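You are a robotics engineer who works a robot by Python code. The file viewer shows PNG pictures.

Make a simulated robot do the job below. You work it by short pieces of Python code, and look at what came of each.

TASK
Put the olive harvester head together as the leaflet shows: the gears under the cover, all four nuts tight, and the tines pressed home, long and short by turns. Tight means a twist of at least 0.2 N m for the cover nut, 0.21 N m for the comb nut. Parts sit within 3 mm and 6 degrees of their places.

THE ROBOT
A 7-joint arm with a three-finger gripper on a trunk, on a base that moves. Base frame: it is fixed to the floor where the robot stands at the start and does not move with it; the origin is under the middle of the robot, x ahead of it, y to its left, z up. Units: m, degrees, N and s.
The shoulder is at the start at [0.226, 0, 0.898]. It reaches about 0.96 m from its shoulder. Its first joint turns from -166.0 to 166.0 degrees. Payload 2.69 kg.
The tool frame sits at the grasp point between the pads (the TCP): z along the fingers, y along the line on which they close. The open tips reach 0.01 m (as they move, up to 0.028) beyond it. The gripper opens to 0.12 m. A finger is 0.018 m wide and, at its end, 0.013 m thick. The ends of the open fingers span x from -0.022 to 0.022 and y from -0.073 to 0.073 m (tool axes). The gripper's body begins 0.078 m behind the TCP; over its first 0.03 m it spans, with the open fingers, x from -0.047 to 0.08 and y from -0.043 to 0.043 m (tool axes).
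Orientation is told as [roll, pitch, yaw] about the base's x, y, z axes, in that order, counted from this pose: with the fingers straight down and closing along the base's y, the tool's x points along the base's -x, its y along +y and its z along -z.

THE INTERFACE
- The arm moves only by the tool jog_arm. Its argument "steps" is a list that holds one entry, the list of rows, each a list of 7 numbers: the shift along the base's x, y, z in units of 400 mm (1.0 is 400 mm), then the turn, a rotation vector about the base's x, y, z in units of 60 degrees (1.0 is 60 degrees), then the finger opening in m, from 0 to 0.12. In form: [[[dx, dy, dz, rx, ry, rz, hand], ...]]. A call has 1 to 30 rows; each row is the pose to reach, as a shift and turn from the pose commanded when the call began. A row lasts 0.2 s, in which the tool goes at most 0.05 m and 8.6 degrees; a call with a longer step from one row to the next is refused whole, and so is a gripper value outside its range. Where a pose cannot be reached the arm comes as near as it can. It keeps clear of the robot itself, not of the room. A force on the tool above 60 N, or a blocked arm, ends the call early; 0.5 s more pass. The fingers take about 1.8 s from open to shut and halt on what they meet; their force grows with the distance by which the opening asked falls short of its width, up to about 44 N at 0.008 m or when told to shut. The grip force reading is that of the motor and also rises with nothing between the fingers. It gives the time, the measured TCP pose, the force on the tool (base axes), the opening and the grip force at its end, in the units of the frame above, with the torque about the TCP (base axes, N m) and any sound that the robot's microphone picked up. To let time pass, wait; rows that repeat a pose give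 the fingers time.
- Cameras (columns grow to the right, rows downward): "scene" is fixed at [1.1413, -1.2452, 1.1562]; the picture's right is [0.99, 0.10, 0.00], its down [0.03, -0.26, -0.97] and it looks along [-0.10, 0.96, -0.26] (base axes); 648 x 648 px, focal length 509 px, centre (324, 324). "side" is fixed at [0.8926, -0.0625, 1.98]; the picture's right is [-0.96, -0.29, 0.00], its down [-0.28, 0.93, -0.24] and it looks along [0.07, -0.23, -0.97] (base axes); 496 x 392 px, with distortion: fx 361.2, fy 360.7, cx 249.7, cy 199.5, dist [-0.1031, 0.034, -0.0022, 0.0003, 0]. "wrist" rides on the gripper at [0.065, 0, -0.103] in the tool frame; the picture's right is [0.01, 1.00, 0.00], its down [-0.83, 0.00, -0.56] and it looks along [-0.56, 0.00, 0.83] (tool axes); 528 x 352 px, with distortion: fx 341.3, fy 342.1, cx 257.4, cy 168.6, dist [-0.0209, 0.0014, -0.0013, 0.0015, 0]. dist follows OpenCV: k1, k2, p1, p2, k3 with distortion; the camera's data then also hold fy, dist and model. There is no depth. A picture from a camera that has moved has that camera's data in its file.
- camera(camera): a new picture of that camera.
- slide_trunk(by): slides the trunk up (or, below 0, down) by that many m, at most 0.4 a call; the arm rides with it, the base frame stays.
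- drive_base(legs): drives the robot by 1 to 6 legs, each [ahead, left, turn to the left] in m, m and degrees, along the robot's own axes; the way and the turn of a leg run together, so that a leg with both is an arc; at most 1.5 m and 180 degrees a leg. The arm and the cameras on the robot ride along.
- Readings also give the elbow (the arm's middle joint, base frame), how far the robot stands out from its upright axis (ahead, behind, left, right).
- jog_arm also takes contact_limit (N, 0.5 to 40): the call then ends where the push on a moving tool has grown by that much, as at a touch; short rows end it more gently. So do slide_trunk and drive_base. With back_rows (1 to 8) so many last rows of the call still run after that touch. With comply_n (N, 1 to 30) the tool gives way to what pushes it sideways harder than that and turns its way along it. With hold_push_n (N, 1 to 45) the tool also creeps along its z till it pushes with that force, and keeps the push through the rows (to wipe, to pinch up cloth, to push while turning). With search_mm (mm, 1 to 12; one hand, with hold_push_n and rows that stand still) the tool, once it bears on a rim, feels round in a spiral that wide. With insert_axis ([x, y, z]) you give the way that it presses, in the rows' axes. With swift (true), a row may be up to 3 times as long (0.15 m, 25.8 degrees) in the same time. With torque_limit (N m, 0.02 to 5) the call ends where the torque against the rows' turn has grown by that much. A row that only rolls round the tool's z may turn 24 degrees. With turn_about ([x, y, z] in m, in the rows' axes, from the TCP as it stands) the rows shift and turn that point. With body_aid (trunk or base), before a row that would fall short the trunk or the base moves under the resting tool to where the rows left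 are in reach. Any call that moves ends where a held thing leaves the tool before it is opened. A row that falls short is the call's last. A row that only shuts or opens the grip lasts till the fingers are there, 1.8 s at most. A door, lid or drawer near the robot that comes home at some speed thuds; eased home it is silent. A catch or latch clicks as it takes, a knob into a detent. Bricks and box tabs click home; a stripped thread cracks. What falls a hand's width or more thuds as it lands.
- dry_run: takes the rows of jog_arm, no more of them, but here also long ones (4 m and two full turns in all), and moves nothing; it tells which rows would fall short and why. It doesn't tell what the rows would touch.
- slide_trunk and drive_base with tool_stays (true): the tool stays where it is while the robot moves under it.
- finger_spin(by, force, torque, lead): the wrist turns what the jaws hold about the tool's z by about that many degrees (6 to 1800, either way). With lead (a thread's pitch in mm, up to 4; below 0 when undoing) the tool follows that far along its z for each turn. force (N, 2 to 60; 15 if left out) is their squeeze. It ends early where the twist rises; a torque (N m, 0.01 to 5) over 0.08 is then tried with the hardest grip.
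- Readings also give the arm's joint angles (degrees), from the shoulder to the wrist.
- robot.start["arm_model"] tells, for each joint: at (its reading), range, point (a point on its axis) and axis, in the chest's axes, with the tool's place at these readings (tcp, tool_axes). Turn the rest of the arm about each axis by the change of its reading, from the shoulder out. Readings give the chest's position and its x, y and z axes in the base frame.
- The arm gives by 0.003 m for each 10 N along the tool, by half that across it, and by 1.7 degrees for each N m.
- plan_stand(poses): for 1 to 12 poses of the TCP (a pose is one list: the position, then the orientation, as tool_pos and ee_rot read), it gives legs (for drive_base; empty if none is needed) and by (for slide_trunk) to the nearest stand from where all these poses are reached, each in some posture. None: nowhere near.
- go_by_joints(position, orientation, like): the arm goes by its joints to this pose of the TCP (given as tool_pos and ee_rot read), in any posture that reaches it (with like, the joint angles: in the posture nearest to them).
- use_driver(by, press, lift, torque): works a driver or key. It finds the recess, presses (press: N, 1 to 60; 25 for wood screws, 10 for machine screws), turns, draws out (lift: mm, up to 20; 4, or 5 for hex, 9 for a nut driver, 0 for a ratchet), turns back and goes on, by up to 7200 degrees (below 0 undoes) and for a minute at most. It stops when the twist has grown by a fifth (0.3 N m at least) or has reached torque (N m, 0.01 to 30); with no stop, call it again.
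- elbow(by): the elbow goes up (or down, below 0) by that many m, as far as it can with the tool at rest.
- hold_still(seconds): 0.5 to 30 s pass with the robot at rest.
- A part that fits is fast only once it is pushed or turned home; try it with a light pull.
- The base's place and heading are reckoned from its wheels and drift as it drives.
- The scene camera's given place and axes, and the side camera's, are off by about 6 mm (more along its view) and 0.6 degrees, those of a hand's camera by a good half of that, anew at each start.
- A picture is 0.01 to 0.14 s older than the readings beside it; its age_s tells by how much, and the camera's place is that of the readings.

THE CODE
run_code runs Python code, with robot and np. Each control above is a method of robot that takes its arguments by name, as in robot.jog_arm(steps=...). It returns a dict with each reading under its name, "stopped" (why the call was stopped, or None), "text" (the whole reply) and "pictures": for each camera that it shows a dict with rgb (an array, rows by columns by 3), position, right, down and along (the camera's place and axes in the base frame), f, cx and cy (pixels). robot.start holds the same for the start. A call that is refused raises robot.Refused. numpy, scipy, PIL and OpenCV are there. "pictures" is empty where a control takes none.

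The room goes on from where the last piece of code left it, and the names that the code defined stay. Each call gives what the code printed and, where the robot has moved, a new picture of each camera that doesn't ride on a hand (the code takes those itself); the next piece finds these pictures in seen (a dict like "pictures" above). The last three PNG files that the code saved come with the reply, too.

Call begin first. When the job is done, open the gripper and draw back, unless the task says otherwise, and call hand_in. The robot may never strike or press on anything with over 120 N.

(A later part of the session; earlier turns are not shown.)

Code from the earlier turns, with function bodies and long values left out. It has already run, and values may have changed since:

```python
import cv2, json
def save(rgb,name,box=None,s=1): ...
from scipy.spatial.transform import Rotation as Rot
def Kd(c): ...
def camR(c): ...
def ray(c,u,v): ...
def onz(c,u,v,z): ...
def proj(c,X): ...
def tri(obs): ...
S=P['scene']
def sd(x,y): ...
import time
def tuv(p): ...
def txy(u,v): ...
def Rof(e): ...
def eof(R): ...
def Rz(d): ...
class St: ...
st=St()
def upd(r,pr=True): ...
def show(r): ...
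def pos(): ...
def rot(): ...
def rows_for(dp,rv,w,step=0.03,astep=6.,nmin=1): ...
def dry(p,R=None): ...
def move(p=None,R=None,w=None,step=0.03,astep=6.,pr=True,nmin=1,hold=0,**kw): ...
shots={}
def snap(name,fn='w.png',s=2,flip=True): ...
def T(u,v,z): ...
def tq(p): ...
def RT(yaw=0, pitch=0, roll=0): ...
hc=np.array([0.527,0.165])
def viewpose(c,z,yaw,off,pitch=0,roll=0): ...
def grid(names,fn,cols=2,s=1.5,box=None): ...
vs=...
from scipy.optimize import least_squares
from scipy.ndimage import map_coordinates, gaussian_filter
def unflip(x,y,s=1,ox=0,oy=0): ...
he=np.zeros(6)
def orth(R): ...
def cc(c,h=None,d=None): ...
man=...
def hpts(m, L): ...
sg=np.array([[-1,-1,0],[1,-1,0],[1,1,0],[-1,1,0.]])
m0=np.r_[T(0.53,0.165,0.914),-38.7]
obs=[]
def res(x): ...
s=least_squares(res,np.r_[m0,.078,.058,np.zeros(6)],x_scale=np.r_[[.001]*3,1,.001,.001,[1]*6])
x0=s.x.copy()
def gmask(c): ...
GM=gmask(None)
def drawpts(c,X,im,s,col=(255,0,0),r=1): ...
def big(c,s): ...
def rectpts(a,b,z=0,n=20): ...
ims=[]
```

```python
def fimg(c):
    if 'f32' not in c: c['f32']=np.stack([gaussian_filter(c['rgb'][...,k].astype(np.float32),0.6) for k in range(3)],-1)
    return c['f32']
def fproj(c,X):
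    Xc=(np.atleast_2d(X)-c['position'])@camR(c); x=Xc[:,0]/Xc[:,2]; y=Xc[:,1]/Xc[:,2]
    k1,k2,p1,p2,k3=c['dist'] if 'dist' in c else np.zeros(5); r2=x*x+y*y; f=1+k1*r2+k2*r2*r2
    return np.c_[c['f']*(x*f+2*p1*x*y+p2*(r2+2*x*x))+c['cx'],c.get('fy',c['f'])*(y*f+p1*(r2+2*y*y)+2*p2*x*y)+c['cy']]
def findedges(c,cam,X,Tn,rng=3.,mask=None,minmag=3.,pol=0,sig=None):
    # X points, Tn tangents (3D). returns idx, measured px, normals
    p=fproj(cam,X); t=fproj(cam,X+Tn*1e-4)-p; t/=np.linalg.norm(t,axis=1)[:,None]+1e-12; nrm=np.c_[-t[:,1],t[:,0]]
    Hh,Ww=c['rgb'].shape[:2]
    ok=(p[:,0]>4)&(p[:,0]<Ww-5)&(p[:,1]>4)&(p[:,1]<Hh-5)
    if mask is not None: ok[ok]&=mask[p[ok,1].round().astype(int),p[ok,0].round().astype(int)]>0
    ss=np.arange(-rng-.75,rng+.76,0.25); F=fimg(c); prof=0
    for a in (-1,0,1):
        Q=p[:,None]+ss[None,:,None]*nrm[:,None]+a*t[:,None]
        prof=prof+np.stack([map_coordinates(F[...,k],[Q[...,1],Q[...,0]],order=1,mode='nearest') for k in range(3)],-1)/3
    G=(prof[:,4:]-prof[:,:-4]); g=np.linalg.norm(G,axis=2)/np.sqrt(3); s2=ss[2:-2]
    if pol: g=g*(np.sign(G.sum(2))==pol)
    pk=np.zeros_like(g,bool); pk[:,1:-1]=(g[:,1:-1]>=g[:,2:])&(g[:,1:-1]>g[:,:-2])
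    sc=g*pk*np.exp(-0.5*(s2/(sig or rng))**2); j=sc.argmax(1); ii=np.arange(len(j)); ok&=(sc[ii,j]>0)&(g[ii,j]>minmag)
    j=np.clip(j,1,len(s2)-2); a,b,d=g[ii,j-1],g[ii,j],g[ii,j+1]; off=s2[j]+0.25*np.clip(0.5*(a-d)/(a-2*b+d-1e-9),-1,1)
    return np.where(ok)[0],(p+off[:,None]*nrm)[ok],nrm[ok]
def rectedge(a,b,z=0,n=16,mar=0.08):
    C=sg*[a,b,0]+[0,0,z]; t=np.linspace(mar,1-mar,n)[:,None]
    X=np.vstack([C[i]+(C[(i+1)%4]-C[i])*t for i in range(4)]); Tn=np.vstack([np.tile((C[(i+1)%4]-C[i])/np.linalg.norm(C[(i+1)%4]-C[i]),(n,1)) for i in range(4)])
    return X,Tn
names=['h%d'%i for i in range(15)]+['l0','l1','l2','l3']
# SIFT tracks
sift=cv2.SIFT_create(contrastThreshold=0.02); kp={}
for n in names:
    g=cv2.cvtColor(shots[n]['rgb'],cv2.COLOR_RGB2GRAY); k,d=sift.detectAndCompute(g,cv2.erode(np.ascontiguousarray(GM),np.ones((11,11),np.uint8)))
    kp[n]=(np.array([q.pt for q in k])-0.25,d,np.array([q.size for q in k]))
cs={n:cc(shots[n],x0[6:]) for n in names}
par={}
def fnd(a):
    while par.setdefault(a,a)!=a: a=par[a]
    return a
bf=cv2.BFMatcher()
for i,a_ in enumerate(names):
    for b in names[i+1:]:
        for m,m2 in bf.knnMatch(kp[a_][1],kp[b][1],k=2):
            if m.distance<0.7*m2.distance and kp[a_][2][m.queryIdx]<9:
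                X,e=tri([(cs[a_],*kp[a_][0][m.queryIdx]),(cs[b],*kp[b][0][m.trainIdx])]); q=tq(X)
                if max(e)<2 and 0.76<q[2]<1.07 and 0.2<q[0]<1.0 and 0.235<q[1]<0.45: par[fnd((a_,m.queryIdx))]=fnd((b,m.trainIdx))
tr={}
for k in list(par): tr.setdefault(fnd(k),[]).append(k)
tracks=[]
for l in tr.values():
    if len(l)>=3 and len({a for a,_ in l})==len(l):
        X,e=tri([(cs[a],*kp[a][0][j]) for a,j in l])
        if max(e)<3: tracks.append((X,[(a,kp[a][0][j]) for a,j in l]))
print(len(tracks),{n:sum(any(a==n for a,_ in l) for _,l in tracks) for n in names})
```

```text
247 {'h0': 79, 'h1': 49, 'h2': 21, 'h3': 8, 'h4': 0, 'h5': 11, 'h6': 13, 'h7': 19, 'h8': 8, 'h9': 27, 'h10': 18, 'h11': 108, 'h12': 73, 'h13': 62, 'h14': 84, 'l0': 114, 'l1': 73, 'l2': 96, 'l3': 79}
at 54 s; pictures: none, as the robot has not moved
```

```python
from scipy.sparse import lil_matrix
NV=len(names); NT=len(tracks)
def rimmodel(x):
    A,Ta=rectedge(x[4],x[5]); B,Tb=rectedge(x[6],x[7])
    Q=Rz(x[3])@Rot.from_euler('xy',x[8:10],degrees=True).as_matrix()
    return np.array(x[:3])+np.vstack([A,B])@Q.T,np.vstack([Ta,Tb])@Q.T
xx=np.r_[x0[:6],x0[4]-.004,x0[5]-.004,0,0,x0[6:],np.zeros(6*NV),np.concatenate([X for X,_ in tracks])]
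vo={n:([k for k,(_,l) in enumerate(tracks) for a,_ in l if a==n],np.array([uv for _,l in tracks for a,uv in l if a==n]).reshape(-1,2)) for n in names}
def camv(x,i): return cc(shots[names[i]],x[10:16],x[16+6*i:22+6*i])
sp,sr=0.6,0.15
for it,rng in enumerate([4,3,2,2]):
    X,Tn=rimmodel(xx); E=[findedges(shots[n],camv(xx,i),X,Tn,rng,GM) for i,n in enumerate(names)]
    def resf(x):
        X,_=rimmodel(x); Pt=x[16+6*NV:].reshape(-1,3); out=[]
        for i,n in enumerate(names):
            cam=camv(x,i); idx,m,nr=E[i]
            out.append(((fproj(cam,X[idx])-m)*nr).sum(1)/0.7)
            out.append((fproj(cam,Pt[vo[n][0]])-vo[n][1]).ravel()/0.5)
        return np.concatenate(out)
    def full(x):
        r=resf(x); r=np.sign(r)*np.sqrt(2*np.log1p(r*r/2))
        return np.r_[r,(x[16:16+6*NV].reshape(-1,6)/np.r_[[sr]*3,[sp]*3]).ravel(),x[10:13]/0.5,x[13:16]/5]
    nres=len(full(xx)); J=lil_matrix((nres,len(xx)),dtype=int); k=0
    for i,n in enumerate(names):
        ne=len(E[i][0]); J[k:k+ne,:16]=1; J[k:k+ne,16+6*i:22+6*i]=1; k+=ne
        for t in vo[n][0]:
            J[k:k+2,10:16]=1; J[k:k+2,16+6*i:22+6*i]=1; J[k:k+2,16+6*NV+3*t:19+6*NV+3*t]=1; k+=2
    for j in range(6*NV): J[k+j,16+j]=1
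    for j in range(6): J[k+6*NV+j,10+j]=1
    s=least_squares(full,xx,jac_sparsity=J,x_scale='jac',max_nfev=25); xx=s.x
    print(it,xx[:10],xx[10:16],np.median(np.abs(resf(xx))))
print(xx[16:16+6*NV].reshape(-1,6).round(2))
```

```text
0 [  0.9901  -0.2971   0.9086 -40.1654   0.0798   0.0595   0.0751   0.0552  -0.0524  -0.0556] [-0.0664  0.0706  0.2408 -0.2742  4.4543 -1.0804] 0.24495566974127314
1 [  0.9901  -0.2971   0.9086 -40.1283   0.0799   0.0596   0.0752   0.0552  -0.0485  -0.0242] [-0.0653  0.0659  0.197  -0.2459  4.4638 -1.3157] 0.2222954241029
2 [  0.9901  -0.2972   0.9086 -40.1277   0.0799   0.0596   0.0752   0.0552  -0.0065  -0.0095] [-0.0529  0.0562  0.1874 -0.1882  4.48   -1.2624] 0.22218324415113408
3 [  0.9901  -0.2972   0.9086 -40.1295   0.0799   0.0596   0.0752   0.0552   0.0027  -0.0047] [-0.0497  0.0535  0.187  -0.1756  4.4795 -1.2433] 0.22181816551011418
[[-0.05 -0.05 -0.04  0.16 -0.76 -1.4 ]
 [ 0.03 -0.07  0.03 -0.16  0.38  0.6 ]
 [-0.09  0.06 -0.03 -0.11 -1.    0.38]
 [-0.01  0.01 -0.12  0.85  0.62  0.21]
 [-0.    0.06 -0.05 -0.7  -0.44 -0.68]
 [-0.04  0.05 -0.09  0.32  0.21  1.58]
 [ 0.07 -0.13  0.14  0.46 -0.25  0.04]
 [-0.01  0.01  0.02 -0.61 -0.48 -0.37]
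 [-0.02  0.03  0.06  0.16 -0.4   0.24]
 [-0.02  0.   -0.14 -0.39  0.53  0.19]
 [ 0.16 -0.12  0.   -0.39  0.77 -0.05]
 [ 0.1  -0.05  0.07  0.28  0.    0.84]
 [-0.08  0.07  0.1   0.72 -0.27 -1.33]
 [ 0.06  0.02  0.03 -0.18  0.61  0.45]
 [-0.06  0.03 -0.02  0.17  0.54  0.19]
 [ 0.06  0.06  0.   -0.49 -0.14  0.08]
 [-0.07 -0.02  0.    0.09  0.05 -0.3 ]
 [ 0.02  0.01 -0.02  0.08  0.32  0.07]
 [-0.05  0.06  0.08 -0.27 -0.29 -0.72]]
at 54 s; pictures: none, as the robot has not moved
```

```python
he=xx[10:16].copy(); HM=xx[:4].copy(); RIM=xx[4:8].copy()
CAM={n:camv(xx,i) for i,n in enumerate(names)}
def Hp(L): return hpts(HM,np.array(L,float))
def Hl(X): return (np.array(X)-HM[:3])@Rz(HM[3])
def crop(cam,X,half=40,s=6,over=None,gain=True):
    p=fproj(cam,np.array(X))[0]; cx,cy=int(round(527-p[0])),int(round(351-p[1]))
    im=np.pad(cam['rgb'][::-1,::-1],((400,400),(400,400),(0,0)),mode='edge')[cy+400-half:cy+400+half,cx+400-half:cx+400+half].astype(np.float32)
    if gain:
        lo,hi=np.percentile(im,0.5),np.percentile(im,99.7); im=np.clip((im-lo)/(hi-lo+1e-6),0,1)*255
    im=np.ascontiguousarray(np.clip(cv2.resize(im,None,fx=s,fy=s,interpolation=cv2.INTER_CUBIC),0,255).astype(np.uint8))
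    if over is not None:
        for q in fproj(cam,over):
            x=((527-q[0])-(cx-half)+.5)*s-.5; y=((351-q[1])-(cy-half)+.5)*s-.5
            if abs(x)<5000 and abs(y)<5000: cv2.circle(im,(int(x*8),int(y*8)),8,(255,0,0),-1,cv2.LINE_AA,3)
    return im
def tile(ims,fn,cols=3):
    ims=list(ims)
    while len(ims)%cols: ims.append(np.zeros_like(ims[0]))
    save(np.vstack([np.hstack(ims[i:i+cols]) for i in range(0,len(ims),cols)]),fn)
def circ(r,z=0,n=24,c=(0,0)):
    t=np.arange(n)*2*np.pi/n; return np.c_[c[0]+r*np.cos(t),c[1]+r*np.sin(t),np.full(n,z)],np.c_[-np.sin(t),np.cos(t),np.zeros(n)]
def sq(a,z,c=(0,0),n=5): return rectpts(a,a,z,n)+[c[0],c[1],0]
ov=np.vstack([sq(.005,-.014,(s_*.04,0)) for s_ in (-1,1)]+[sq(.005,.030,(s_*.04,0)) for s_ in (-1,1)]+[circ(.004,.042,12,(s_*.04,0))[0] for s_ in (-1,1)]+[sq(.004,-.014),sq(.004,-.004)]+[circ(.009,0,16,(0,s_*.048))[0] for s_ in (-1,1)]+[circ(.003,.014,10,(0,s_*.048))[0] for s_ in (-1,1)])
tile([crop(CAM[n],Hp([0,0,.005]),110,3.5,Hp(ov)) for n in ['h11','h6','h9','h4']],'a.png',2)
tile([crop(CAM[n],Hp([0,0,.005]),110,3.5) for n in ['h11','h6','h9','h4']],'b.png',2)
```

```text
at 54 s; pictures: a.png, b.png
```

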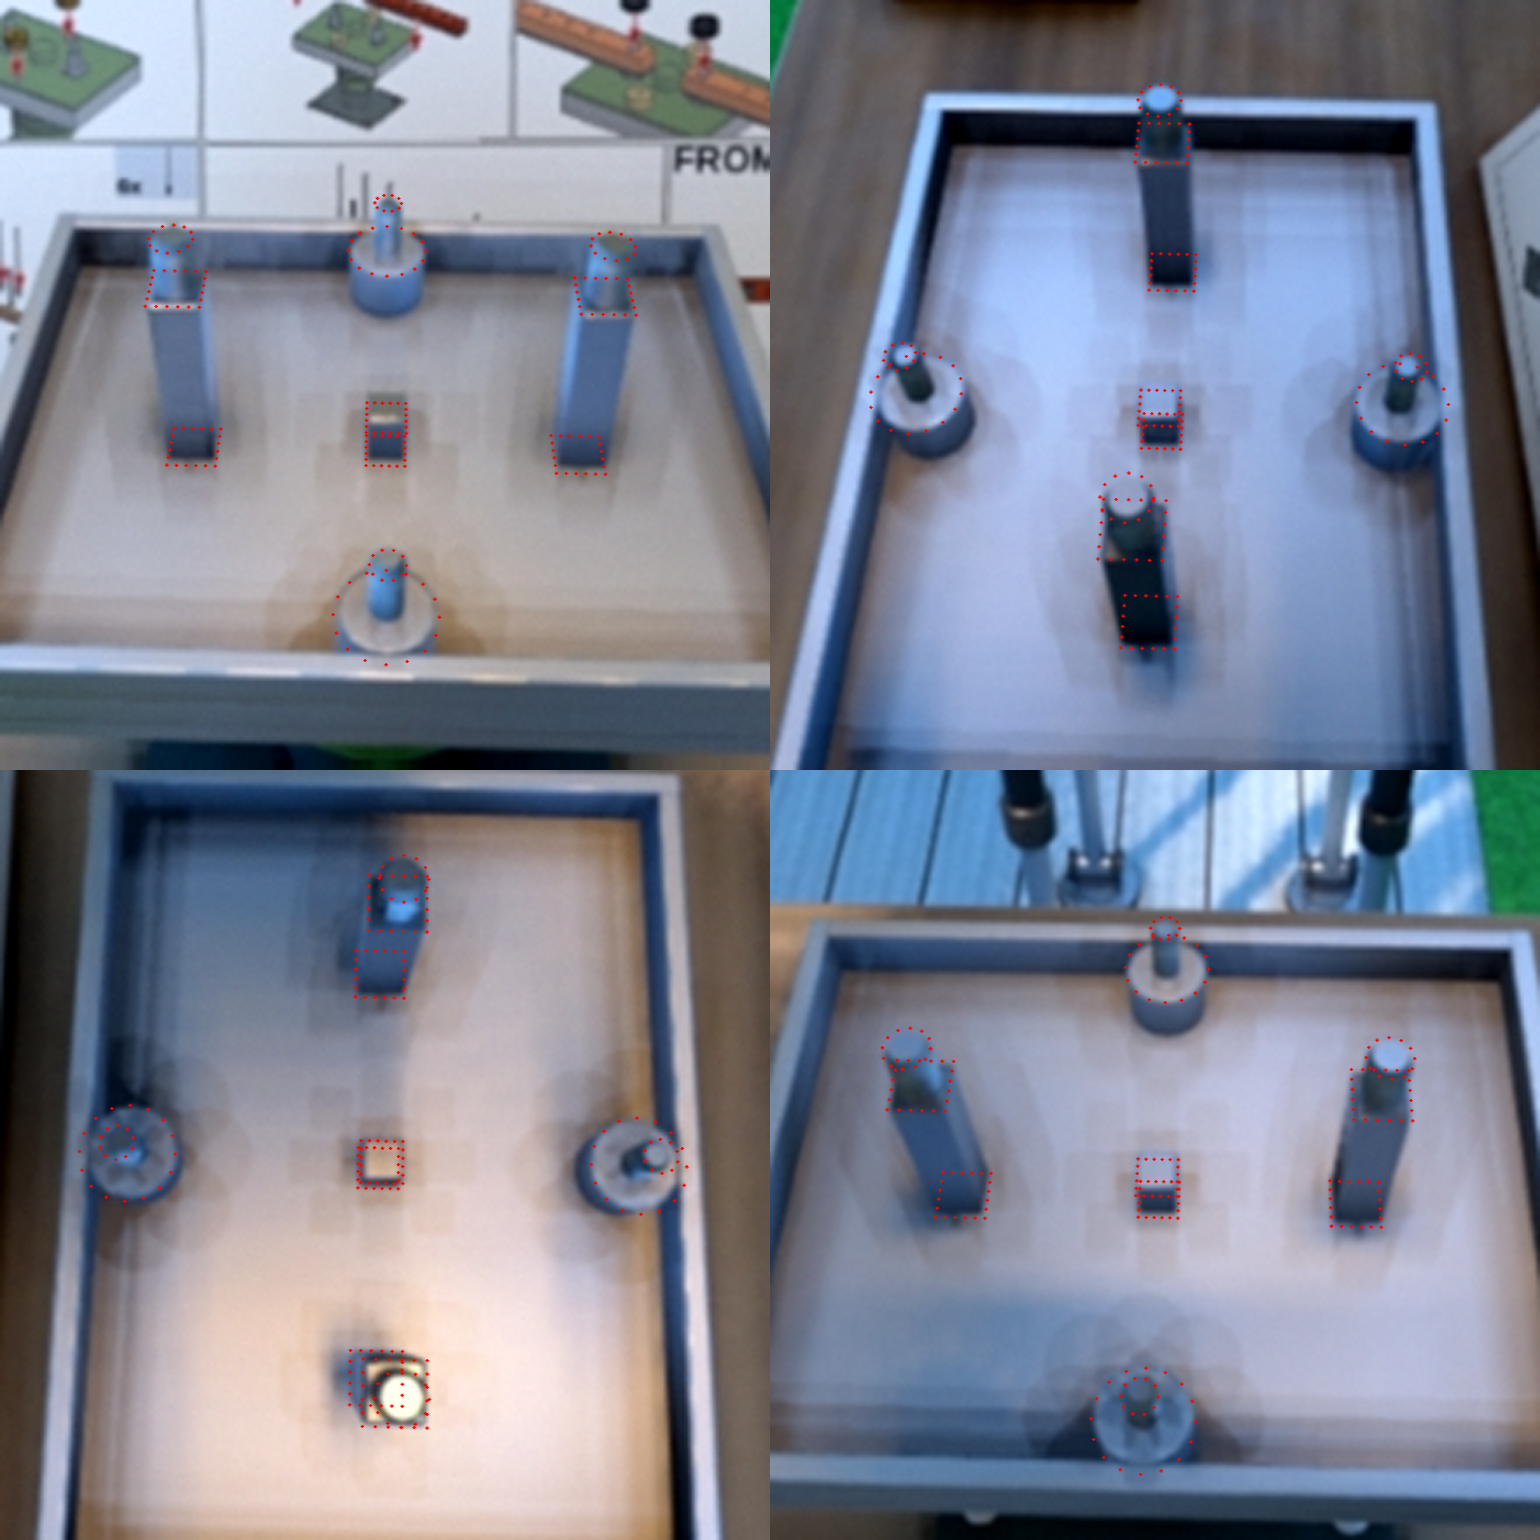

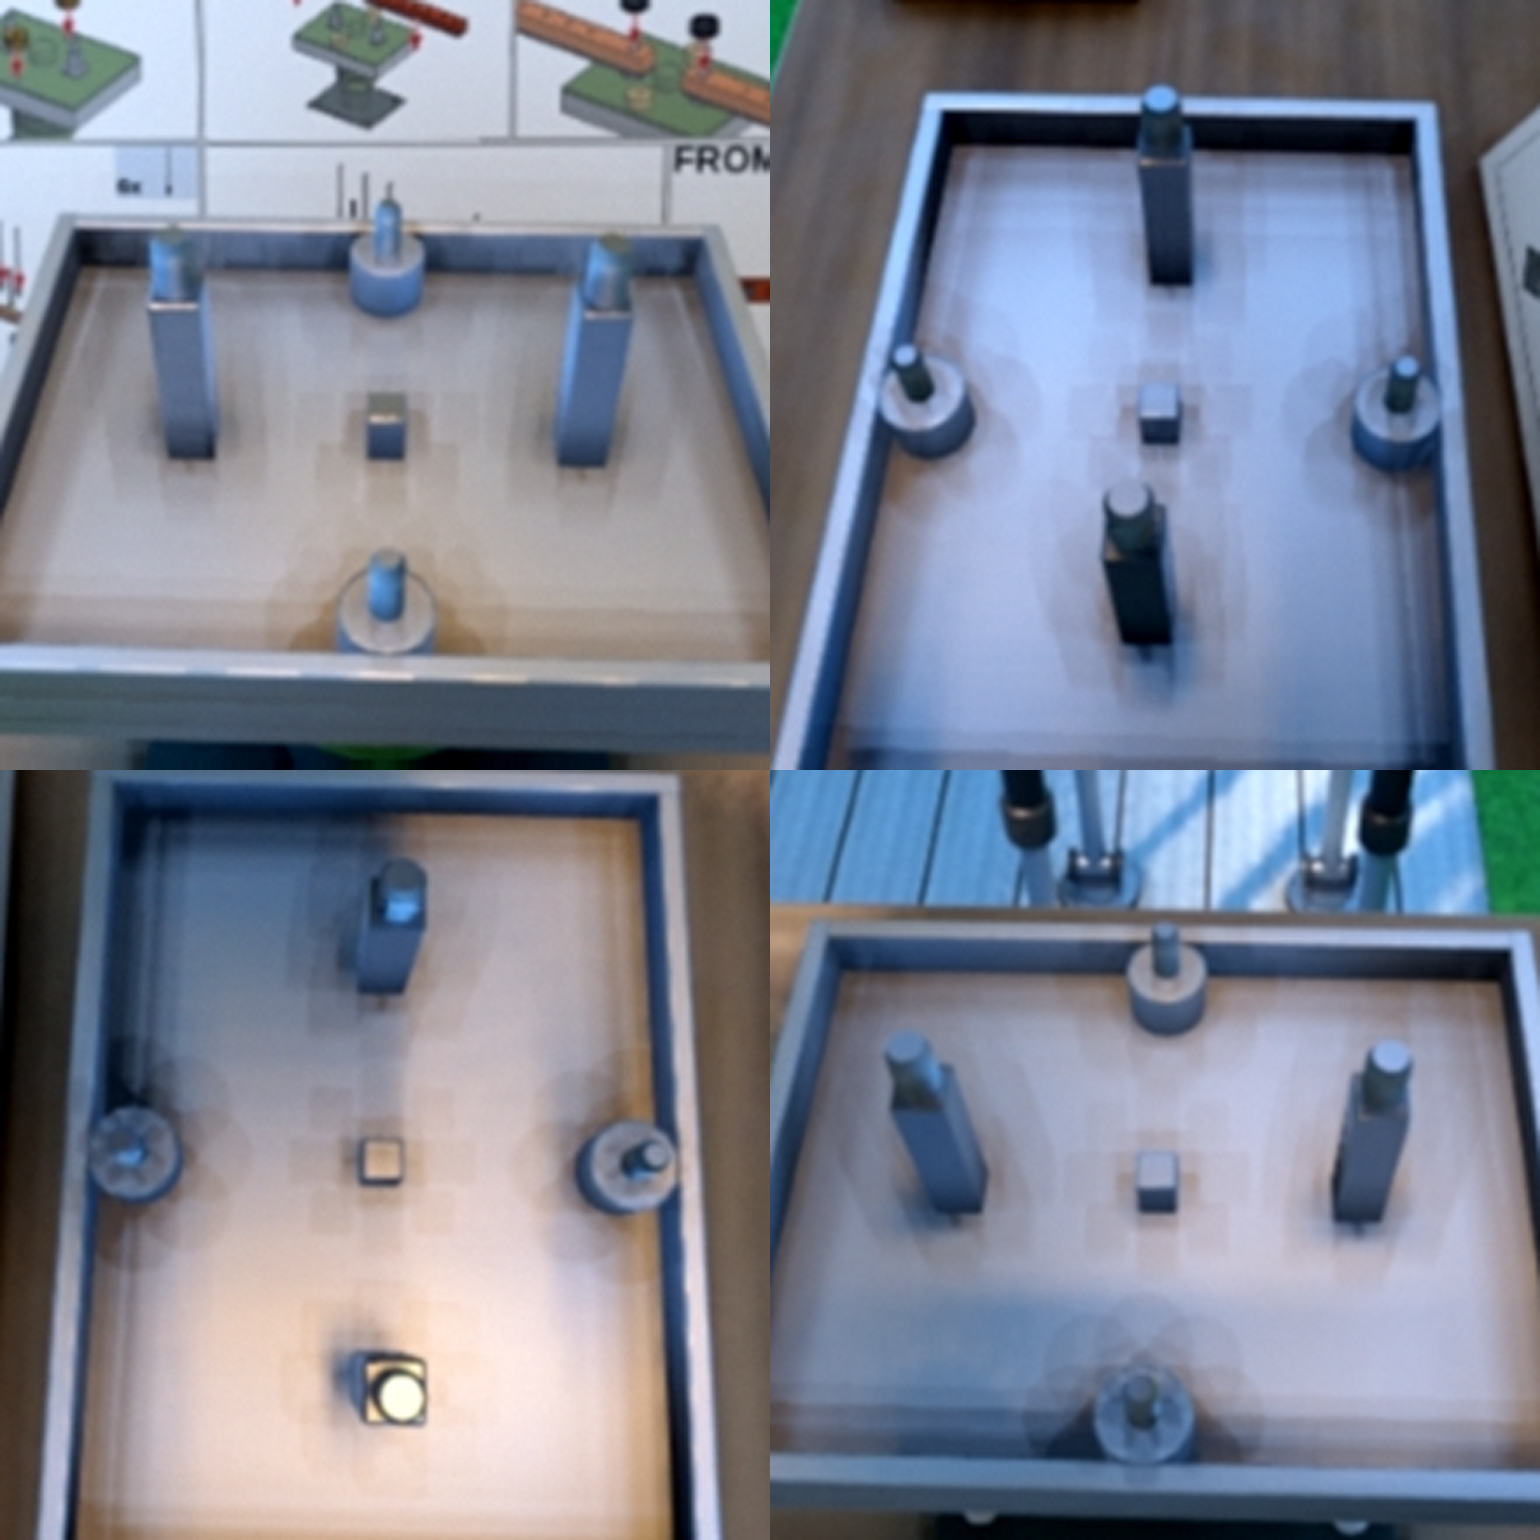

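```python
def efit(model,x,cams,rngs=(3,2,1.5),scale=None,mask=GM,minmag=3,prior=None,pr=True,pol=0):
    # model(x,cam)->(X,Tn) world. cams: list of corrected cams
    x=np.array(x,float); scale=np.ones(len(x))*1e-3 if scale is None else np.array(scale,float); xp=x.copy()
    for rng in rngs:
        E=[findedges(c,c,*model(x,c),rng,mask,minmag,pol) for c in cams]
        def f(y):
            xx_=x+y*scale
            r=np.concatenate([((fproj(c,model(xx_,c)[0][e[0]])-e[1])*e[2]).sum(1) for c,e in zip(cams,E)])
            return np.r_[r,(xx_-xp)/(np.array(prior) if prior is not None else scale*20)*0.4]
        s=least_squares(f,np.zeros(len(x)),loss='cauchy',f_scale=0.4,diff_step=None); x=x+s.x*scale
    if pr: print('fit',x.round(5),'n',len(s.fun)-len(x),'med',np.median(np.abs(s.fun[:-len(x)])).round(2))
    return x
hv=[CAM['h%d'%i] for i in range(15)]
RH=lambda: Rz(HM[3])
for nm,g in {'shaftL':(-.04,0,.041,.004),'shaftR':(.04,0,.041,.004),'studF':(0,-.047,.0135,.003),'studB':(0,.047,.0135,.003),'bossF':(0,-.047,0,.0085),'bossB':(0,.047,0,.0085)}.items():
    print(nm,end=' '); efit(lambda x,c:(Hp(circ(x[3],x[2],24,x[:2])[0]),circ(1)[1]@RH().T),g,hv,(2,1.5,1))
def sqm(x,c):
    X,Tn=rectedge(x[3],x[3],0,5,.2); Q=Rz(x[4]); return Hp(X@Q.T+x[:3]),Tn@Q.T@RH().T
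for nm,g in {'sqL':(-.04,0,.03,.005,0),'sqR':(.04,0,.03,.005,0),'stub':(0,0,-.0015,.004,0)}.items():
    print(nm,end=' '); efit(sqm,g,hv,(2,1.5,1),[.001]*4+[2])
print('floor',end=' '); efit(lambda x,c:(Hp(rectedge(RIM[2],RIM[3],x[0])[0]),rectedge(RIM[2],RIM[3])[1]@RH().T),[-.0125],hv,(2,1.5,1))
```

```text
shaftL fit [-0.0399 -0.      0.0407  0.004 ] n 264 med 0.22
shaftR fit [0.0401 0.0001 0.0407 0.004 ] n 238 med 0.26
studF fit [ 0.0002 -0.0469  0.0127  0.0031] n 264 med 0.25
studB fit [0.0002 0.0471 0.0126 0.003 ] n 239 med 0.29
bossF fit [ 0.0001 -0.047   0.0001  0.0081] n 310 med 0.27
bossB fit [0.0001 0.047  0.0003 0.0083] n 316 med 0.22
sqL fit [-0.0399 -0.      0.0295  0.0049  0.619 ] n 219 med 0.34
sqR fit [ 0.0401  0.0001  0.0297  0.0048 -0.2263] n 235 med 0.33
stub fit [ 0.0001 -0.0002 -0.0005  0.0039  0.9227] n 260 med 0.29
floor fit [-0.0135] n 617 med 0.2
at 54 s; pictures: none, as the robot has not moved
```

```python
for k,p in {'broom head L':(58,412),'broom head R':(113,398),'broom end':(211,497),'broom mid':(135,440),'wall floor 1':(83,371),'wall floor 2':(240,488),'wall floor 3':(330,530),'leg FL':(168,602),'leg BL':(288,527),'wall left end':(50,378)}.items():
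    X=onz(S,*p,0.0); print(k,tuv(X))
# housing-aligned table frame in the present odometry frame
aa=np.radians(HM[3]); U=np.array([np.cos(aa),np.sin(aa)]); V=np.array([-U[1],U[0]]); O=HM[:2]-0.525*U-0.165*V; H=HM[3]+90
def pk(n,x,y,s,ox=0,oy=0): return (CAM[n],*unflip(x,y,s,ox,oy))
print('leaf TL',[tq(onz(*pk('l1',449,312,2.5),z)) for z in (1.04,1.05)])
Pt=xx[16+6*NV:].reshape(-1,3); q=np.array([tq(p) for p in Pt]); q=q[(q[:,2]>0.8)&(q[:,1]>0.28)]
A=np.c_[np.ones(len(q)),q[:,0]-.55,q[:,2]-.78]; s=least_squares(lambda w:A@w-q[:,1],[.27,0,.5],loss='cauchy',f_scale=.001); LP=s.x; print('leaflet plane',LP)
def onleaf(c,u,v):
    o,w=ray(c,u,v); f=lambda t:(lambda q:q[1]-(LP[0]+LP[1]*(q[0]-.55)+LP[2]*(q[2]-.78)))(tq(o+t*w)); t=-f(0)/(f(1)-f(0)); return tq(o+t*w)
print('TL',onleaf(*pk('l1',449,312,2.5)),'TR',onleaf(*pk('l2',997,317,2.5)),'BR',onleaf(*pk('l3',1054,812,2.5)),'BL',onleaf(*pk('h0',322,537,2.5)))
for z in (.775,.78): print('table back edge',tq(onz(*pk('l1',350,574,2.5),z)),tq(onz(*pk('l2',1150,601,2.5),z)),tq(onz(*pk('l0',280,220,2.5),z)))
X,e=tri([pk('h0',207,852,2.5),pk('h4',1443,908,1.5,792,528),pk('h12',625,1008,1,528,704),pk('l0',330,776,2.5)]); print('black nut top',tq(X),e)
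print('robot',tuv(st.r['robot x, y, heading']),st.r['robot x, y, heading'][2]-H)
```

```text
broom head L [-1.5067  0.2803]
broom head R [-1.482   0.5653]
broom end [-0.273  0.422]
broom mid [-0.9196  0.4258]
wall floor 1 [-2.0521  0.6161]
wall floor 2 [-0.243  0.537]
wall floor 3 [0.1892 0.6042]
leg FL [0.0784 0.0469]
leg BL [0.0728 0.512 ]
wall left end [-2.0703  0.4223]
leaf TL [array([0.3482, 0.4314, 1.04  ]), array([0.3559, 0.4066, 1.05  ])]
leaflet plane [0.2667 0.032  0.5758]
TL [0.3535 0.4142 1.047 ] TR [0.7737 0.4271 1.0461] BR [0.7785 0.2778 0.7865] BL [0.357  0.2642 0.7863]
table back edge [0.2004 0.584  0.775 ] [0.9793 0.5806 0.775 ] [0.2022 0.579  0.775 ]
table back edge [0.2035 0.578  0.78  ] [0.9752 0.5746 0.78  ] [0.2057 0.5731 0.78  ]
black nut top [0.3525 0.1346 0.7936] [0.5, 0.3, 1.0, 0.4]
robot [ 0.5317 -0.5094] -0.17051899730950737
at 54 s; pictures: none, as the robot has not moved
```

```python
AM=robot.start['arm_model']; JP=np.array(AM['point']); JA=np.array(AM['axis']); JA/=np.linalg.norm(JA,axis=1)[:,None]; Q0=np.array(AM['at']); JR=np.array(AM['range'])
def rodr(a,t):
    K=np.array([[0,-a[2],a[1]],[a[2],0,-a[0]],[-a[1],a[0],0]]); return np.eye(3)+np.sin(t)*K+(1-np.cos(t))*K@K
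TA=np.array(AM['tool_axes']).T; TA=orth(TA)
def fk(q,cp=None,cR=None):
    cp=np.array(st.r['chest position']) if cp is None else cp; cR=np.array(st.r['chest axes']).T if cR is None else cR
    R=cR.copy(); t=cp.copy(); P=[];A=[];Fs=[]
    for i in range(7):
        P.append(R@JP[i]+t); A.append(R@JA[i]); Q=rodr(JA[i],np.radians(q[i]-Q0[i])); t=t+R@(JP[i]-Q@JP[i]); R=R@Q; Fs.append((R.copy(),t.copy()))
    return np.array(P),np.array(A),R@np.array(AM['tcp'])+t,R@TA,Fs
r=move(T(0.525,0.15,1.06),RT(0))
P_,A_,tp,tR,_=fk(st.r['joint angles']); print(P_,tp,pos(),eof(tR),st.r['elbow'])
def armover(c,s):
    P_,A_,tp,tR,_=fk(st.r['joint angles']); im=cv2.resize(c['rgb'],None,fx=s,fy=s,interpolation=cv2.INTER_CUBIC).copy()
    L=np.vstack([P_[[1,3,5]],tp]); uv=(fproj(c,L)+.5)*s
    for i in range(3): cv2.line(im,tuple(uv[i].astype(int).tolist()),tuple(uv[i+1].astype(int).tolist()),(255,0,0),1)
    for a,b in ((0,1),(1,2),(2,3)):
        for t in (0,.5):
            X=L[a]+(L[b]-L[a])*t; d=(X-c['position'])@c['along']; p=(fproj(c,X)[0]+.5)*s; cv2.circle(im,(int(p[0]),int(p[1])),int(c['f']*.05/d*s),(255,255,0),1)
    return im
save(armover(robot.camera(camera='scene')['pictures']['scene'],2.5)[:1000,:1100],'a.png'); save(armover(robot.camera(camera='side')['pictures']['side'],3)[:800,500:],'b.png')
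```

```text
t 55.2 pos [0.9816, -0.3097, 1.0586] rot [0.1, 0.0, 50.1] F [0.4, 0.4, 0.2] M [-0.01, 0.01, 0.02] w 0.1202 g 0.1 | stop: None
[[ 0.7049 -0.6444  1.1269]
 [ 0.705  -0.6445  1.0269]
 [ 0.8048 -0.6546  1.0668]
 [ 1.0357 -0.6459  1.1734]
 [ 1.04   -0.5362  1.2231]
 [ 0.982  -0.3099  1.296 ]
 [ 0.982  -0.3095  1.226 ]] [ 0.9819 -0.3089  1.0606] [ 0.9816 -0.3097  1.0586] [ 0.1706 -0.1588 50.1541] [1.0343, -0.6465, 1.172]
at 55 s; pictures: scene, side, a.png, b.png
```

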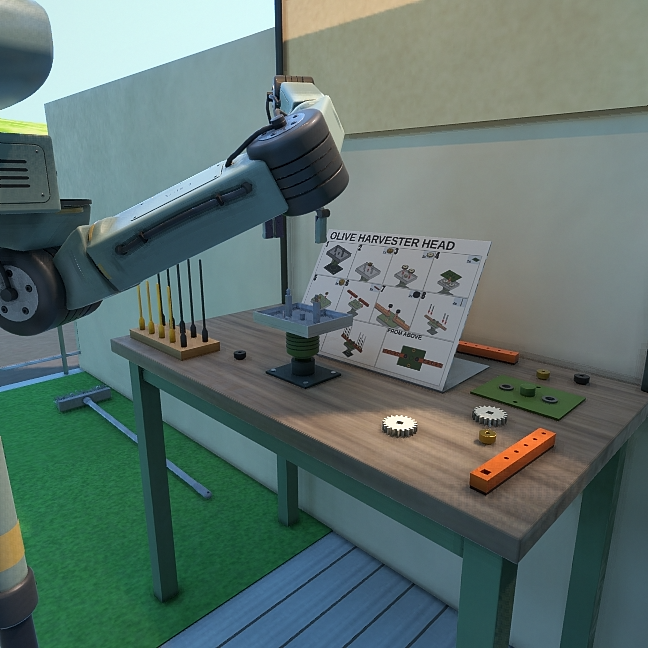

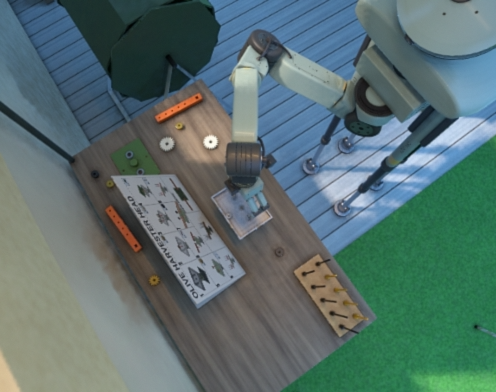

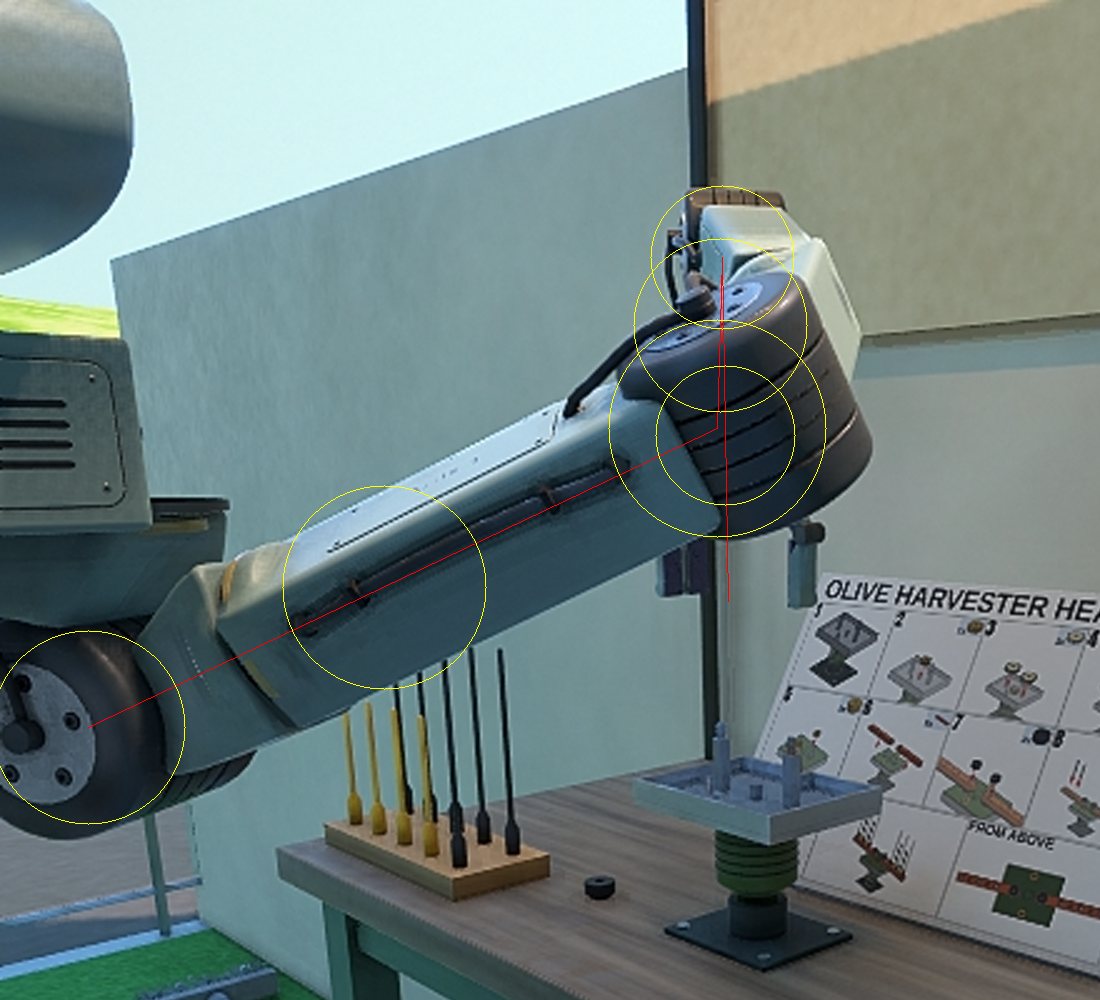

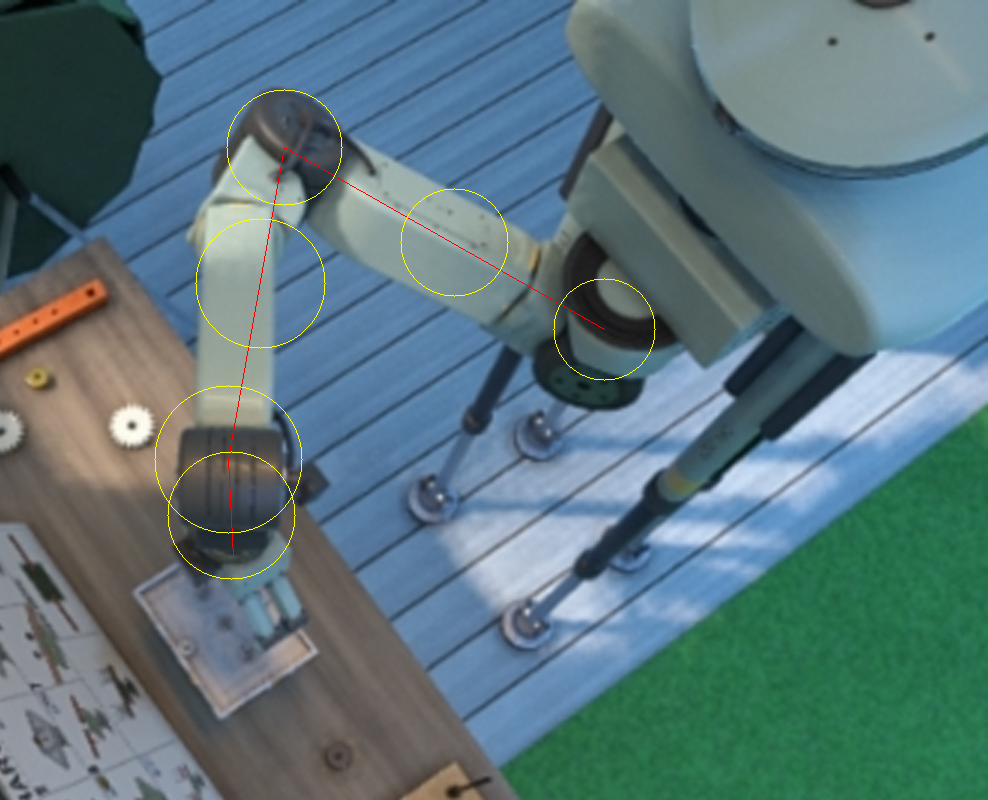

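```python
def spheres(q,cp=None,cR=None,w=0.06):
    P,A,tp,tR,Fs=fk(q,cp,cR); Sp=[];lab=[]
    def seg(a,b,r,n,l):
        for t in np.linspace(0,1,n): Sp.append(np.r_[a+(b-a)*t,r]); lab.append(l)
    seg(P[1]-A[1]*.03,P[1]+A[1]*.03,.068,2,'sh'); seg(P[2],P[3],.058,8,'upper'); seg(P[3]-A[3]*.02,P[3]+A[3]*.02,.066,2,'elbow'); seg(P[3],P[4],.052,4,'fore0'); seg(P[4],P[5],.042,12,'fore')
    seg(P[5]-A[5]*.012,P[5]+A[5]*.012,.054,2,'wrist'); seg(P[5],tp-tR[:,2]*.10,.045,6,'hand')
    for l,r in (([.062,0,-.11],.032),([.03,.025,-.095],.028),([.03,-.025,-.095],.028),([-.028,.025,-.1],.026),([-.028,-.025,-.1],.026),([0,w/2+.015,-.045],.025),([0,-w/2-.015,-.045],.025)):
        Sp.append(np.r_[tp+tR@np.array(l),r]); lab.append('grip')
    return np.array(Sp),lab,tp,tR,P
LF0=np.array([0.357,0.262,0.78]); LFa=np.array([0.42,0.0135,0]); LFb=np.array([-0.004,0.153,0.267])
def boxd(p,lo,hi): return np.linalg.norm(np.maximum(0,np.maximum(np.array(lo)-p,p-np.array(hi))),axis=1)
OBS={'tines':([0.02,0.02,.78],[0.27,0.14,1.0]),'housing':([.445,.105,.78],[.605,.225,.95]),'table':([0,0,.74],[1.06,.58,.78])}
def clear(q,cp=None,cR=None,w=.06,detail=False):
    Sp,lab,tp,tR,P=spheres(q,cp,cR,w); d=Sp[:,:2]-O; p=np.c_[d@U,d@V,Sp[:,2]]; r=Sp[:,3]
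    e=p-LF0; s_=np.clip(e@LFa/(LFa@LFa),0,1); t_=np.clip(e@LFb/(LFb@LFb),0,1)
    Dd={'leaf':np.linalg.norm(e-s_[:,None]*LFa-t_[:,None]*LFb,axis=1)-r,'wall':0.595-p[:,1]-r}
    for k,(lo,hi) in OBS.items(): Dd[k]=boxd(p,lo,hi)-r
    if detail: return {k:(round(float(v.min()),3),lab[v.argmin()]) for k,v in Dd.items()}
    return Dd,tp,tR
def chest(b,z=1.03):
    R=Rz(H+b[2]); return T(b[0],b[1],z)+R@np.array([.1265,0,0]),R
from scipy.optimize import minimize
def plan(target,b0,q0,rb=.315,tilt=8,bb=None):
    def cons(x):
        Dd,tp,tR=clear(x[:7],*chest(x[7:10]/[100,100,1])); b=x[7:9]/100
        bd=boxd(np.array([[b[0],b[1],.76]]),*OBS['table'])[0]-rb
        br=np.hypot(max(0,b[0]+.26),0.41-b[1])-rb
        return np.r_[np.concatenate([Dd[k] for k in ('leaf','wall','tines','housing')])*100-x[10],bd*100,br*100,(-tR[2,2]-np.cos(np.radians(tilt)))*100]
    def eq(x): return (fk(x[:7],*chest(x[7:10]/[100,100,1]))[2]-target)*100
    bnds=[(a+4,b-4) for a,b in JR]+(bb or [(None,None)]*3)+[(None,None)]; bnds[3]=(15,140)
    s=minimize(lambda x:-x[10],np.r_[q0,np.array(b0)*[100,100,1],0],method='SLSQP',bounds=bnds,constraints=[{'type':'ineq','fun':cons},{'type':'eq','fun':eq}],options={'maxiter':150})
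    x=s.x; ch=chest(x[7:10]/[100,100,1]); P,A,tp,tR,_=fk(x[:7],*ch)
    print(s.success,'base',x[7:10].round(1),'q',x[:7].round(0),'clr',x[10].round(1),'elb',tq(P[3]).round(3),'wrist',tq(P[5]).round(3),'rot',(eof(tR)-[0,0,H]).round(0),clear(x[:7],*ch,detail=True))
    return x
pin=T(0.50,0.516,0.795); t0=time.time()
for rb in (.315,.25):
  for b0 in ([-.32,.08,-60],[0.15,-.32,-20],[.5,-.32,0]):
    for q0 in ([-20,110,60,50,50,80,0],[20,110,-60,50,-50,80,0]):
        plan(pin,b0,q0,rb)
print(time.time()-t0)
```

```text
True base [-31.5   9.4 -54.8] q [-19.  94.  98.  59.  86.  78.  34.] clr 2.1 elb [0.109 0.495 1.051] wrist [0.47  0.503 1.028] rot [-7.  4. 51.] {'leaf': (0.021, 'wrist'), 'wall': (0.021, 'grip'), 'tines': (0.077, 'sh'), 'housing': (0.214, 'grip'), 'table': (0.029, 'grip')}
True base [-31.5   9.5 -61.4] q [  21.   95. -103.   46.  -85.   88.   -0.] clr -3.4 elb [0.236 0.284 1.055] wrist [0.484 0.545 1.028] rot [   7.   -3. -218.] {'leaf': (-0.034, 'fore'), 'wall': (-0.015, 'grip'), 'tines': (0.034, 'upper'), 'housing': (0.146, 'fore0'), 'table': (0.029, 'grip')}
True base [ 40.2 -37.2 -15.8] q [-31.  95. 104.  38.  72.  92.   2.] clr -3.3 elb [0.4   0.202 1.051] wrist [0.499 0.549 1.028] rot [   3.   -7. -204.] {'leaf': (-0.033, 'fore'), 'wall': (-0.025, 'grip'), 'tines': (0.077, 'elbow'), 'housing': (0.03, 'elbow'), 'table': (0.032, 'grip')}
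True base [ 57.2 -31.5  -0. ] q [  14.  120. -143.   72.  -36.   64.  -28.] clr 0.4 elb [0.628 0.233 1.186] wrist [0.496 0.531 1.03 ] rot [  -2.   -3. -125.] {'leaf': (0.004, 'fore'), 'wall': (0.004, 'wrist'), 'tines': (0.225, 'sh'), 'housing': (0.106, 'upper'), 'table': (0.033, 'grip')}
True base [ 40.6 -31.5   0.1] q [-13. 120. 143.  72.  33.  62.  29.] clr 0.5 elb [0.354 0.234 1.186] wrist [0.491 0.53  1.03 ] rot [  4.  -0. 124.] {'leaf': (0.005, 'fore'), 'wall': (0.005, 'grip'), 'tines': (0.085, 'upper'), 'housing': (0.118, 'upper'), 'table': (0.032, 'grip')}
True base [ 57.2 -31.5   0.1] q [  14.  120. -143.   72.  -36.   64.  -28.] clr 0.4 elb [0.628 0.233 1.186] wrist [0.496 0.531 1.03 ] rot [  -2.   -3. -125.] {'leaf': (0.004, 'fore'), 'wall': (0.004, 'wrist'), 'tines': (0.225, 'sh'), 'housing': (0.106, 'upper'), 'table': (0.033, 'grip')}
True base [-31.7  10.  -57.4] q [-22.  95.  99.  60.  85.  78.  34.] clr 2.1 elb [0.109 0.495 1.056] wrist [0.47  0.503 1.028] rot [-7.  4. 51.] {'leaf': (0.021, 'wrist'), 'wall': (0.021, 'fore0'), 'tines': (0.073, 'sh'), 'housing': (0.214, 'grip'), 'table': (0.029, 'grip')}
True base [-30.   12.  -63.2] q [  23.   95. -101.   51.  -84.   91.   -0.] clr -3.4 elb [0.259 0.28  1.055] wrist [0.499 0.549 1.028] rot [   5.   -6. -216.] {'leaf': (-0.034, 'fore'), 'wall': (-0.018, 'grip'), 'tines': (0.04, 'upper'), 'housing': (0.134, 'fore0'), 'table': (0.031, 'grip')}
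True base [ 35.2 -25.   -0. ] q [-19. 120. 126.  89.  54.  61.  13.] clr 1.3 elb [0.275 0.291 1.192] wrist [0.505 0.518 1.03 ] rot [ -0.  -1. 117.] {'leaf': (0.013, 'fore'), 'wall': (0.013, 'wrist'), 'tines': (0.013, 'sh'), 'housing': (0.089, 'sh'), 'table': (0.035, 'grip')}
True base [ 25.9 -27.8 -14.3] q [  24.  120. -143.   72.  -37.   65.   60.] clr 0.2 elb [0.498 0.212 1.186] wrist [0.5   0.538 1.029] rot [  5.  -3. 123.] {'leaf': (0.002, 'fore'), 'wall': (0.002, 'wrist'), 'tines': (0.002, 'sh'), 'housing': (0.112, 'upper'), 'table': (0.031, 'grip')}
True base [ 73.  -26.    3.4] q [-41. 120. 140.  75.  37.  65. -60.] clr 0.2 elb [0.503 0.213 1.187] wrist [0.489 0.539 1.029] rot [  -3.   -5. -120.] {'leaf': (0.002, 'fore'), 'wall': (0.002, 'wrist'), 'tines': (0.222, 'elbow'), 'housing': (0.1, 'upper'), 'table': (0.032, 'grip')}
True base [ 29.8 -28.4  -4.2] q [  34.  120. -143.   72.  -37.   65.   80.] clr 0.2 elb [0.498 0.212 1.186] wrist [0.5   0.538 1.029] rot [  5.  -1. 103.] {'leaf': (0.002, 'fore'), 'wall': (0.002, 'wrist'), 'tines': (0.002, 'sh'), 'housing': (0.112, 'upper'), 'table': (0.031, 'grip')}
16.105392694473267
at 55 s; pictures: none, as the robot has not moved
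```

```python
r=move(T(0.525,0.16,1.11),RT(0))
r=upd(robot.drive_base(legs=[[0.16,0,0]],contact_limit=10)); print(r['text']); print(tuv(r['robot x, y, heading']),tq(pos()))
def ikpath(p,R,n=8,q=None):
    # rough prediction: minimal joint change path
    q=np.array(st.r['joint angles'] if q is None else q,float); p0,R0_=fk(q)[2:4]; rv=Rot.from_matrix(R@R0_.T).as_rotvec(); out=[]
    for i in range(1,n+1):
        pt=p0+(p-p0)*i/n; Rt=Rot.from_rotvec(rv*i/n).as_matrix()@R0_
        for _ in range(12):
            P,A,tp,tR,_=fk(q); e=np.r_[pt-tp,Rot.from_matrix(Rt@tR.T).as_rotvec()]
            J=np.r_[np.cross(A,tp-P).T,A.T]; q=np.clip(q+np.degrees(J.T@np.linalg.solve(J@J.T+1e-5*np.eye(6),e)),JR[:,0],JR[:,1])
        out.append(q.copy())
    return out
def pathclear(p,R,w=None):
    w=st.w if w is None else w; best={}
    qs=ikpath(p,R)
    for q in qs:
        for k,v in clear(q,w=w,detail=True).items():
            if k not in best or v[0]<best[k][0]: best[k]=v
    return best,qs[-1].round(0)
for p,R in ((T(0.45,0.44,1.12),RT(-90)),(T(0.50,0.45,1.12),RT(-180))):
    print(dry(p,R),pathclear(p,R))
```

```text
t 56.1 pos [0.9859, -0.3015, 1.1115] rot [0.1, -0.1, 50.2] F [0.4, -1.0, 0.8] M [0.03, 0.02, -0.03] w 0.1202 g 0.1 | stop: None
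t 59.7 pos [1.0893, -0.1826, 1.1106] rot [0.1, -0.2, 49.9] F [-0.2, -0.8, -0.5] M [-0.01, 0.02, 0.02] w 0.1202 g 0.1 | stop: None
t: 59.7
tool_pos: [1.0893, -0.1826, 1.1106]
ee_rot: [0.1, -0.2, 49.9]
contact_force: [-0.2, -0.8, -0.5]
moment: [-0.01, 0.02, 0.02]
width: 0.1202
grasp_force: 0.1
joint angles: [53.1, 116.0, -64.4, 93.4, -60.5, 111.0, -128.4]
elbow: [1.1231, -0.513, 1.2016]
trunk travel left (down, up): [-0.606, 0.008]
robot x, y, heading: [0.659, -0.6982, 49.7]
stands out: [0.72, 0.306, 0.306, 0.306]
chest position: [0.741, -0.6008, 1.0286]
chest axes: [[0.6482, 0.7614, -0.0002], [-0.7614, 0.6482, 0.0], [0.0001, 0.0001, 1.0]]
[ 0.5303 -0.3551] [0.527  0.3165 1.1106]
every row is in reach ({'leaf': (0.088, 'grip'), 'wall': (0.055, 'grip'), 'tines': (0.203, 'sh'), 'housing': (0.144, 'upper'), 'table': (0.202, 'sh')}, array([ 26., 124., -89.,  60., -60., 107., -52.]))
would fall short: row 3, 4, 5, 6, 7, 8, 9, 10 (row 3: joint 6, 7 at its end (1 is at the shoulder); short by 0.009 m and 11.0 degrees; another posture of the arm reaches the last pose; with body_aid the robot looks for a place from which the rows are in reach) ({'leaf': (-0.049, 'fore0'), 'wall': (0.026, 'wrist'), 'tines': (0.142, 'elbow'), 'housing': (-0.066, 'elbow'), 'table': (-0.054, 'wrist')}, array([ 164.,  -66., -104.,    2., -105., -100.,  172.]))
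at 60 s; pictures: scene, side
```

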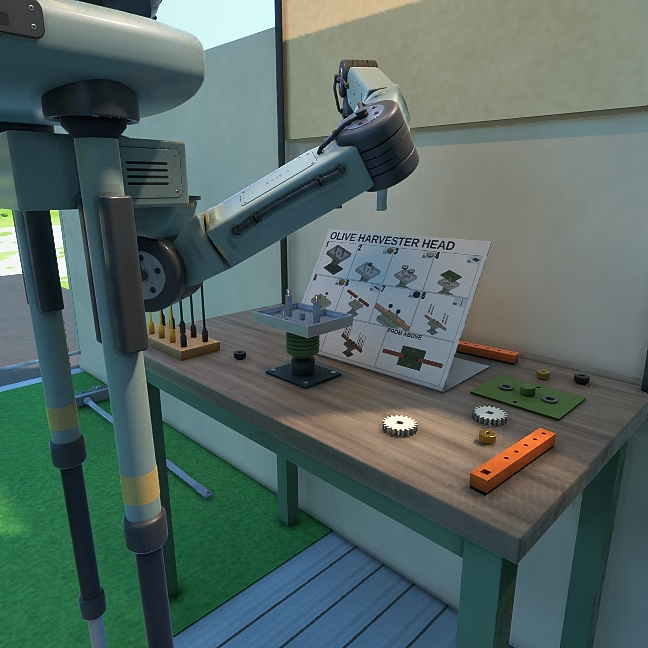

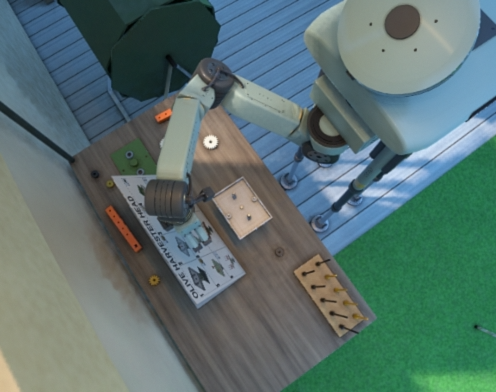

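```python
r=move(T(0.45,0.44,1.115),RT(-90),w=0.09,hold=2); print(r['joint angles']); snap('p0','a.png',2.5)
r=move(T(0.50,0.45,1.115),RT(-90,-20),hold=2); print(r['joint angles'],clear(r['joint angles'],w=.09,detail=True)); snap('p1','b.png',2.5)
r=move(T(0.33,0.44,1.10),RT(-90),hold=2); print(r['joint angles'],clear(r['joint angles'],w=.09,detail=True)); snap('p2','c.png',2.5)
```

```text
t 63.5 pos [1.1111, -0.0398, 1.1156] rot [0.0, -0.1, -40.1] F [-0.2, -0.9, 0.1] M [0.0, -0.04, 0.01] w 0.0897 g 0.0 | stop: None
[26.8, 121.3, -84.6, 60.8, -64.2, 109.0, -50.5]
t 64.8 pos [1.1515, -0.0619, 1.1169] rot [0.1, 20.3, -39.9] F [-0.4, 0.5, 0.1] M [-0.03, -0.03, -0.01] w 0.0897 g 0.1 | stop: None
[38.4, 114.0, -75.0, 61.4, -56.6, 102.9, -55.3] {'leaf': (0.092, 'grip'), 'wall': (0.062, 'grip'), 'tines': (0.204, 'sh'), 'housing': (0.128, 'upper'), 'table': (0.205, 'sh')}
t 66.7 pos [1.0189, 0.0392, 1.098] rot [-0.1, 0.1, -40.6] F [-0.2, 0.5, 0.0] M [0.0, 0.0, -0.01] w 0.0897 g 0.1 | stop: None
[10.4, 119.6, -88.8, 53.3, -66.1, 108.0, -42.9] {'leaf': (0.08, 'grip'), 'wall': (0.07, 'grip'), 'tines': (0.205, 'sh'), 'housing': (0.128, 'upper'), 'table': (0.211, 'sh')}
at 67 s; pictures: scene, side, a.png, b.png, c.png
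```

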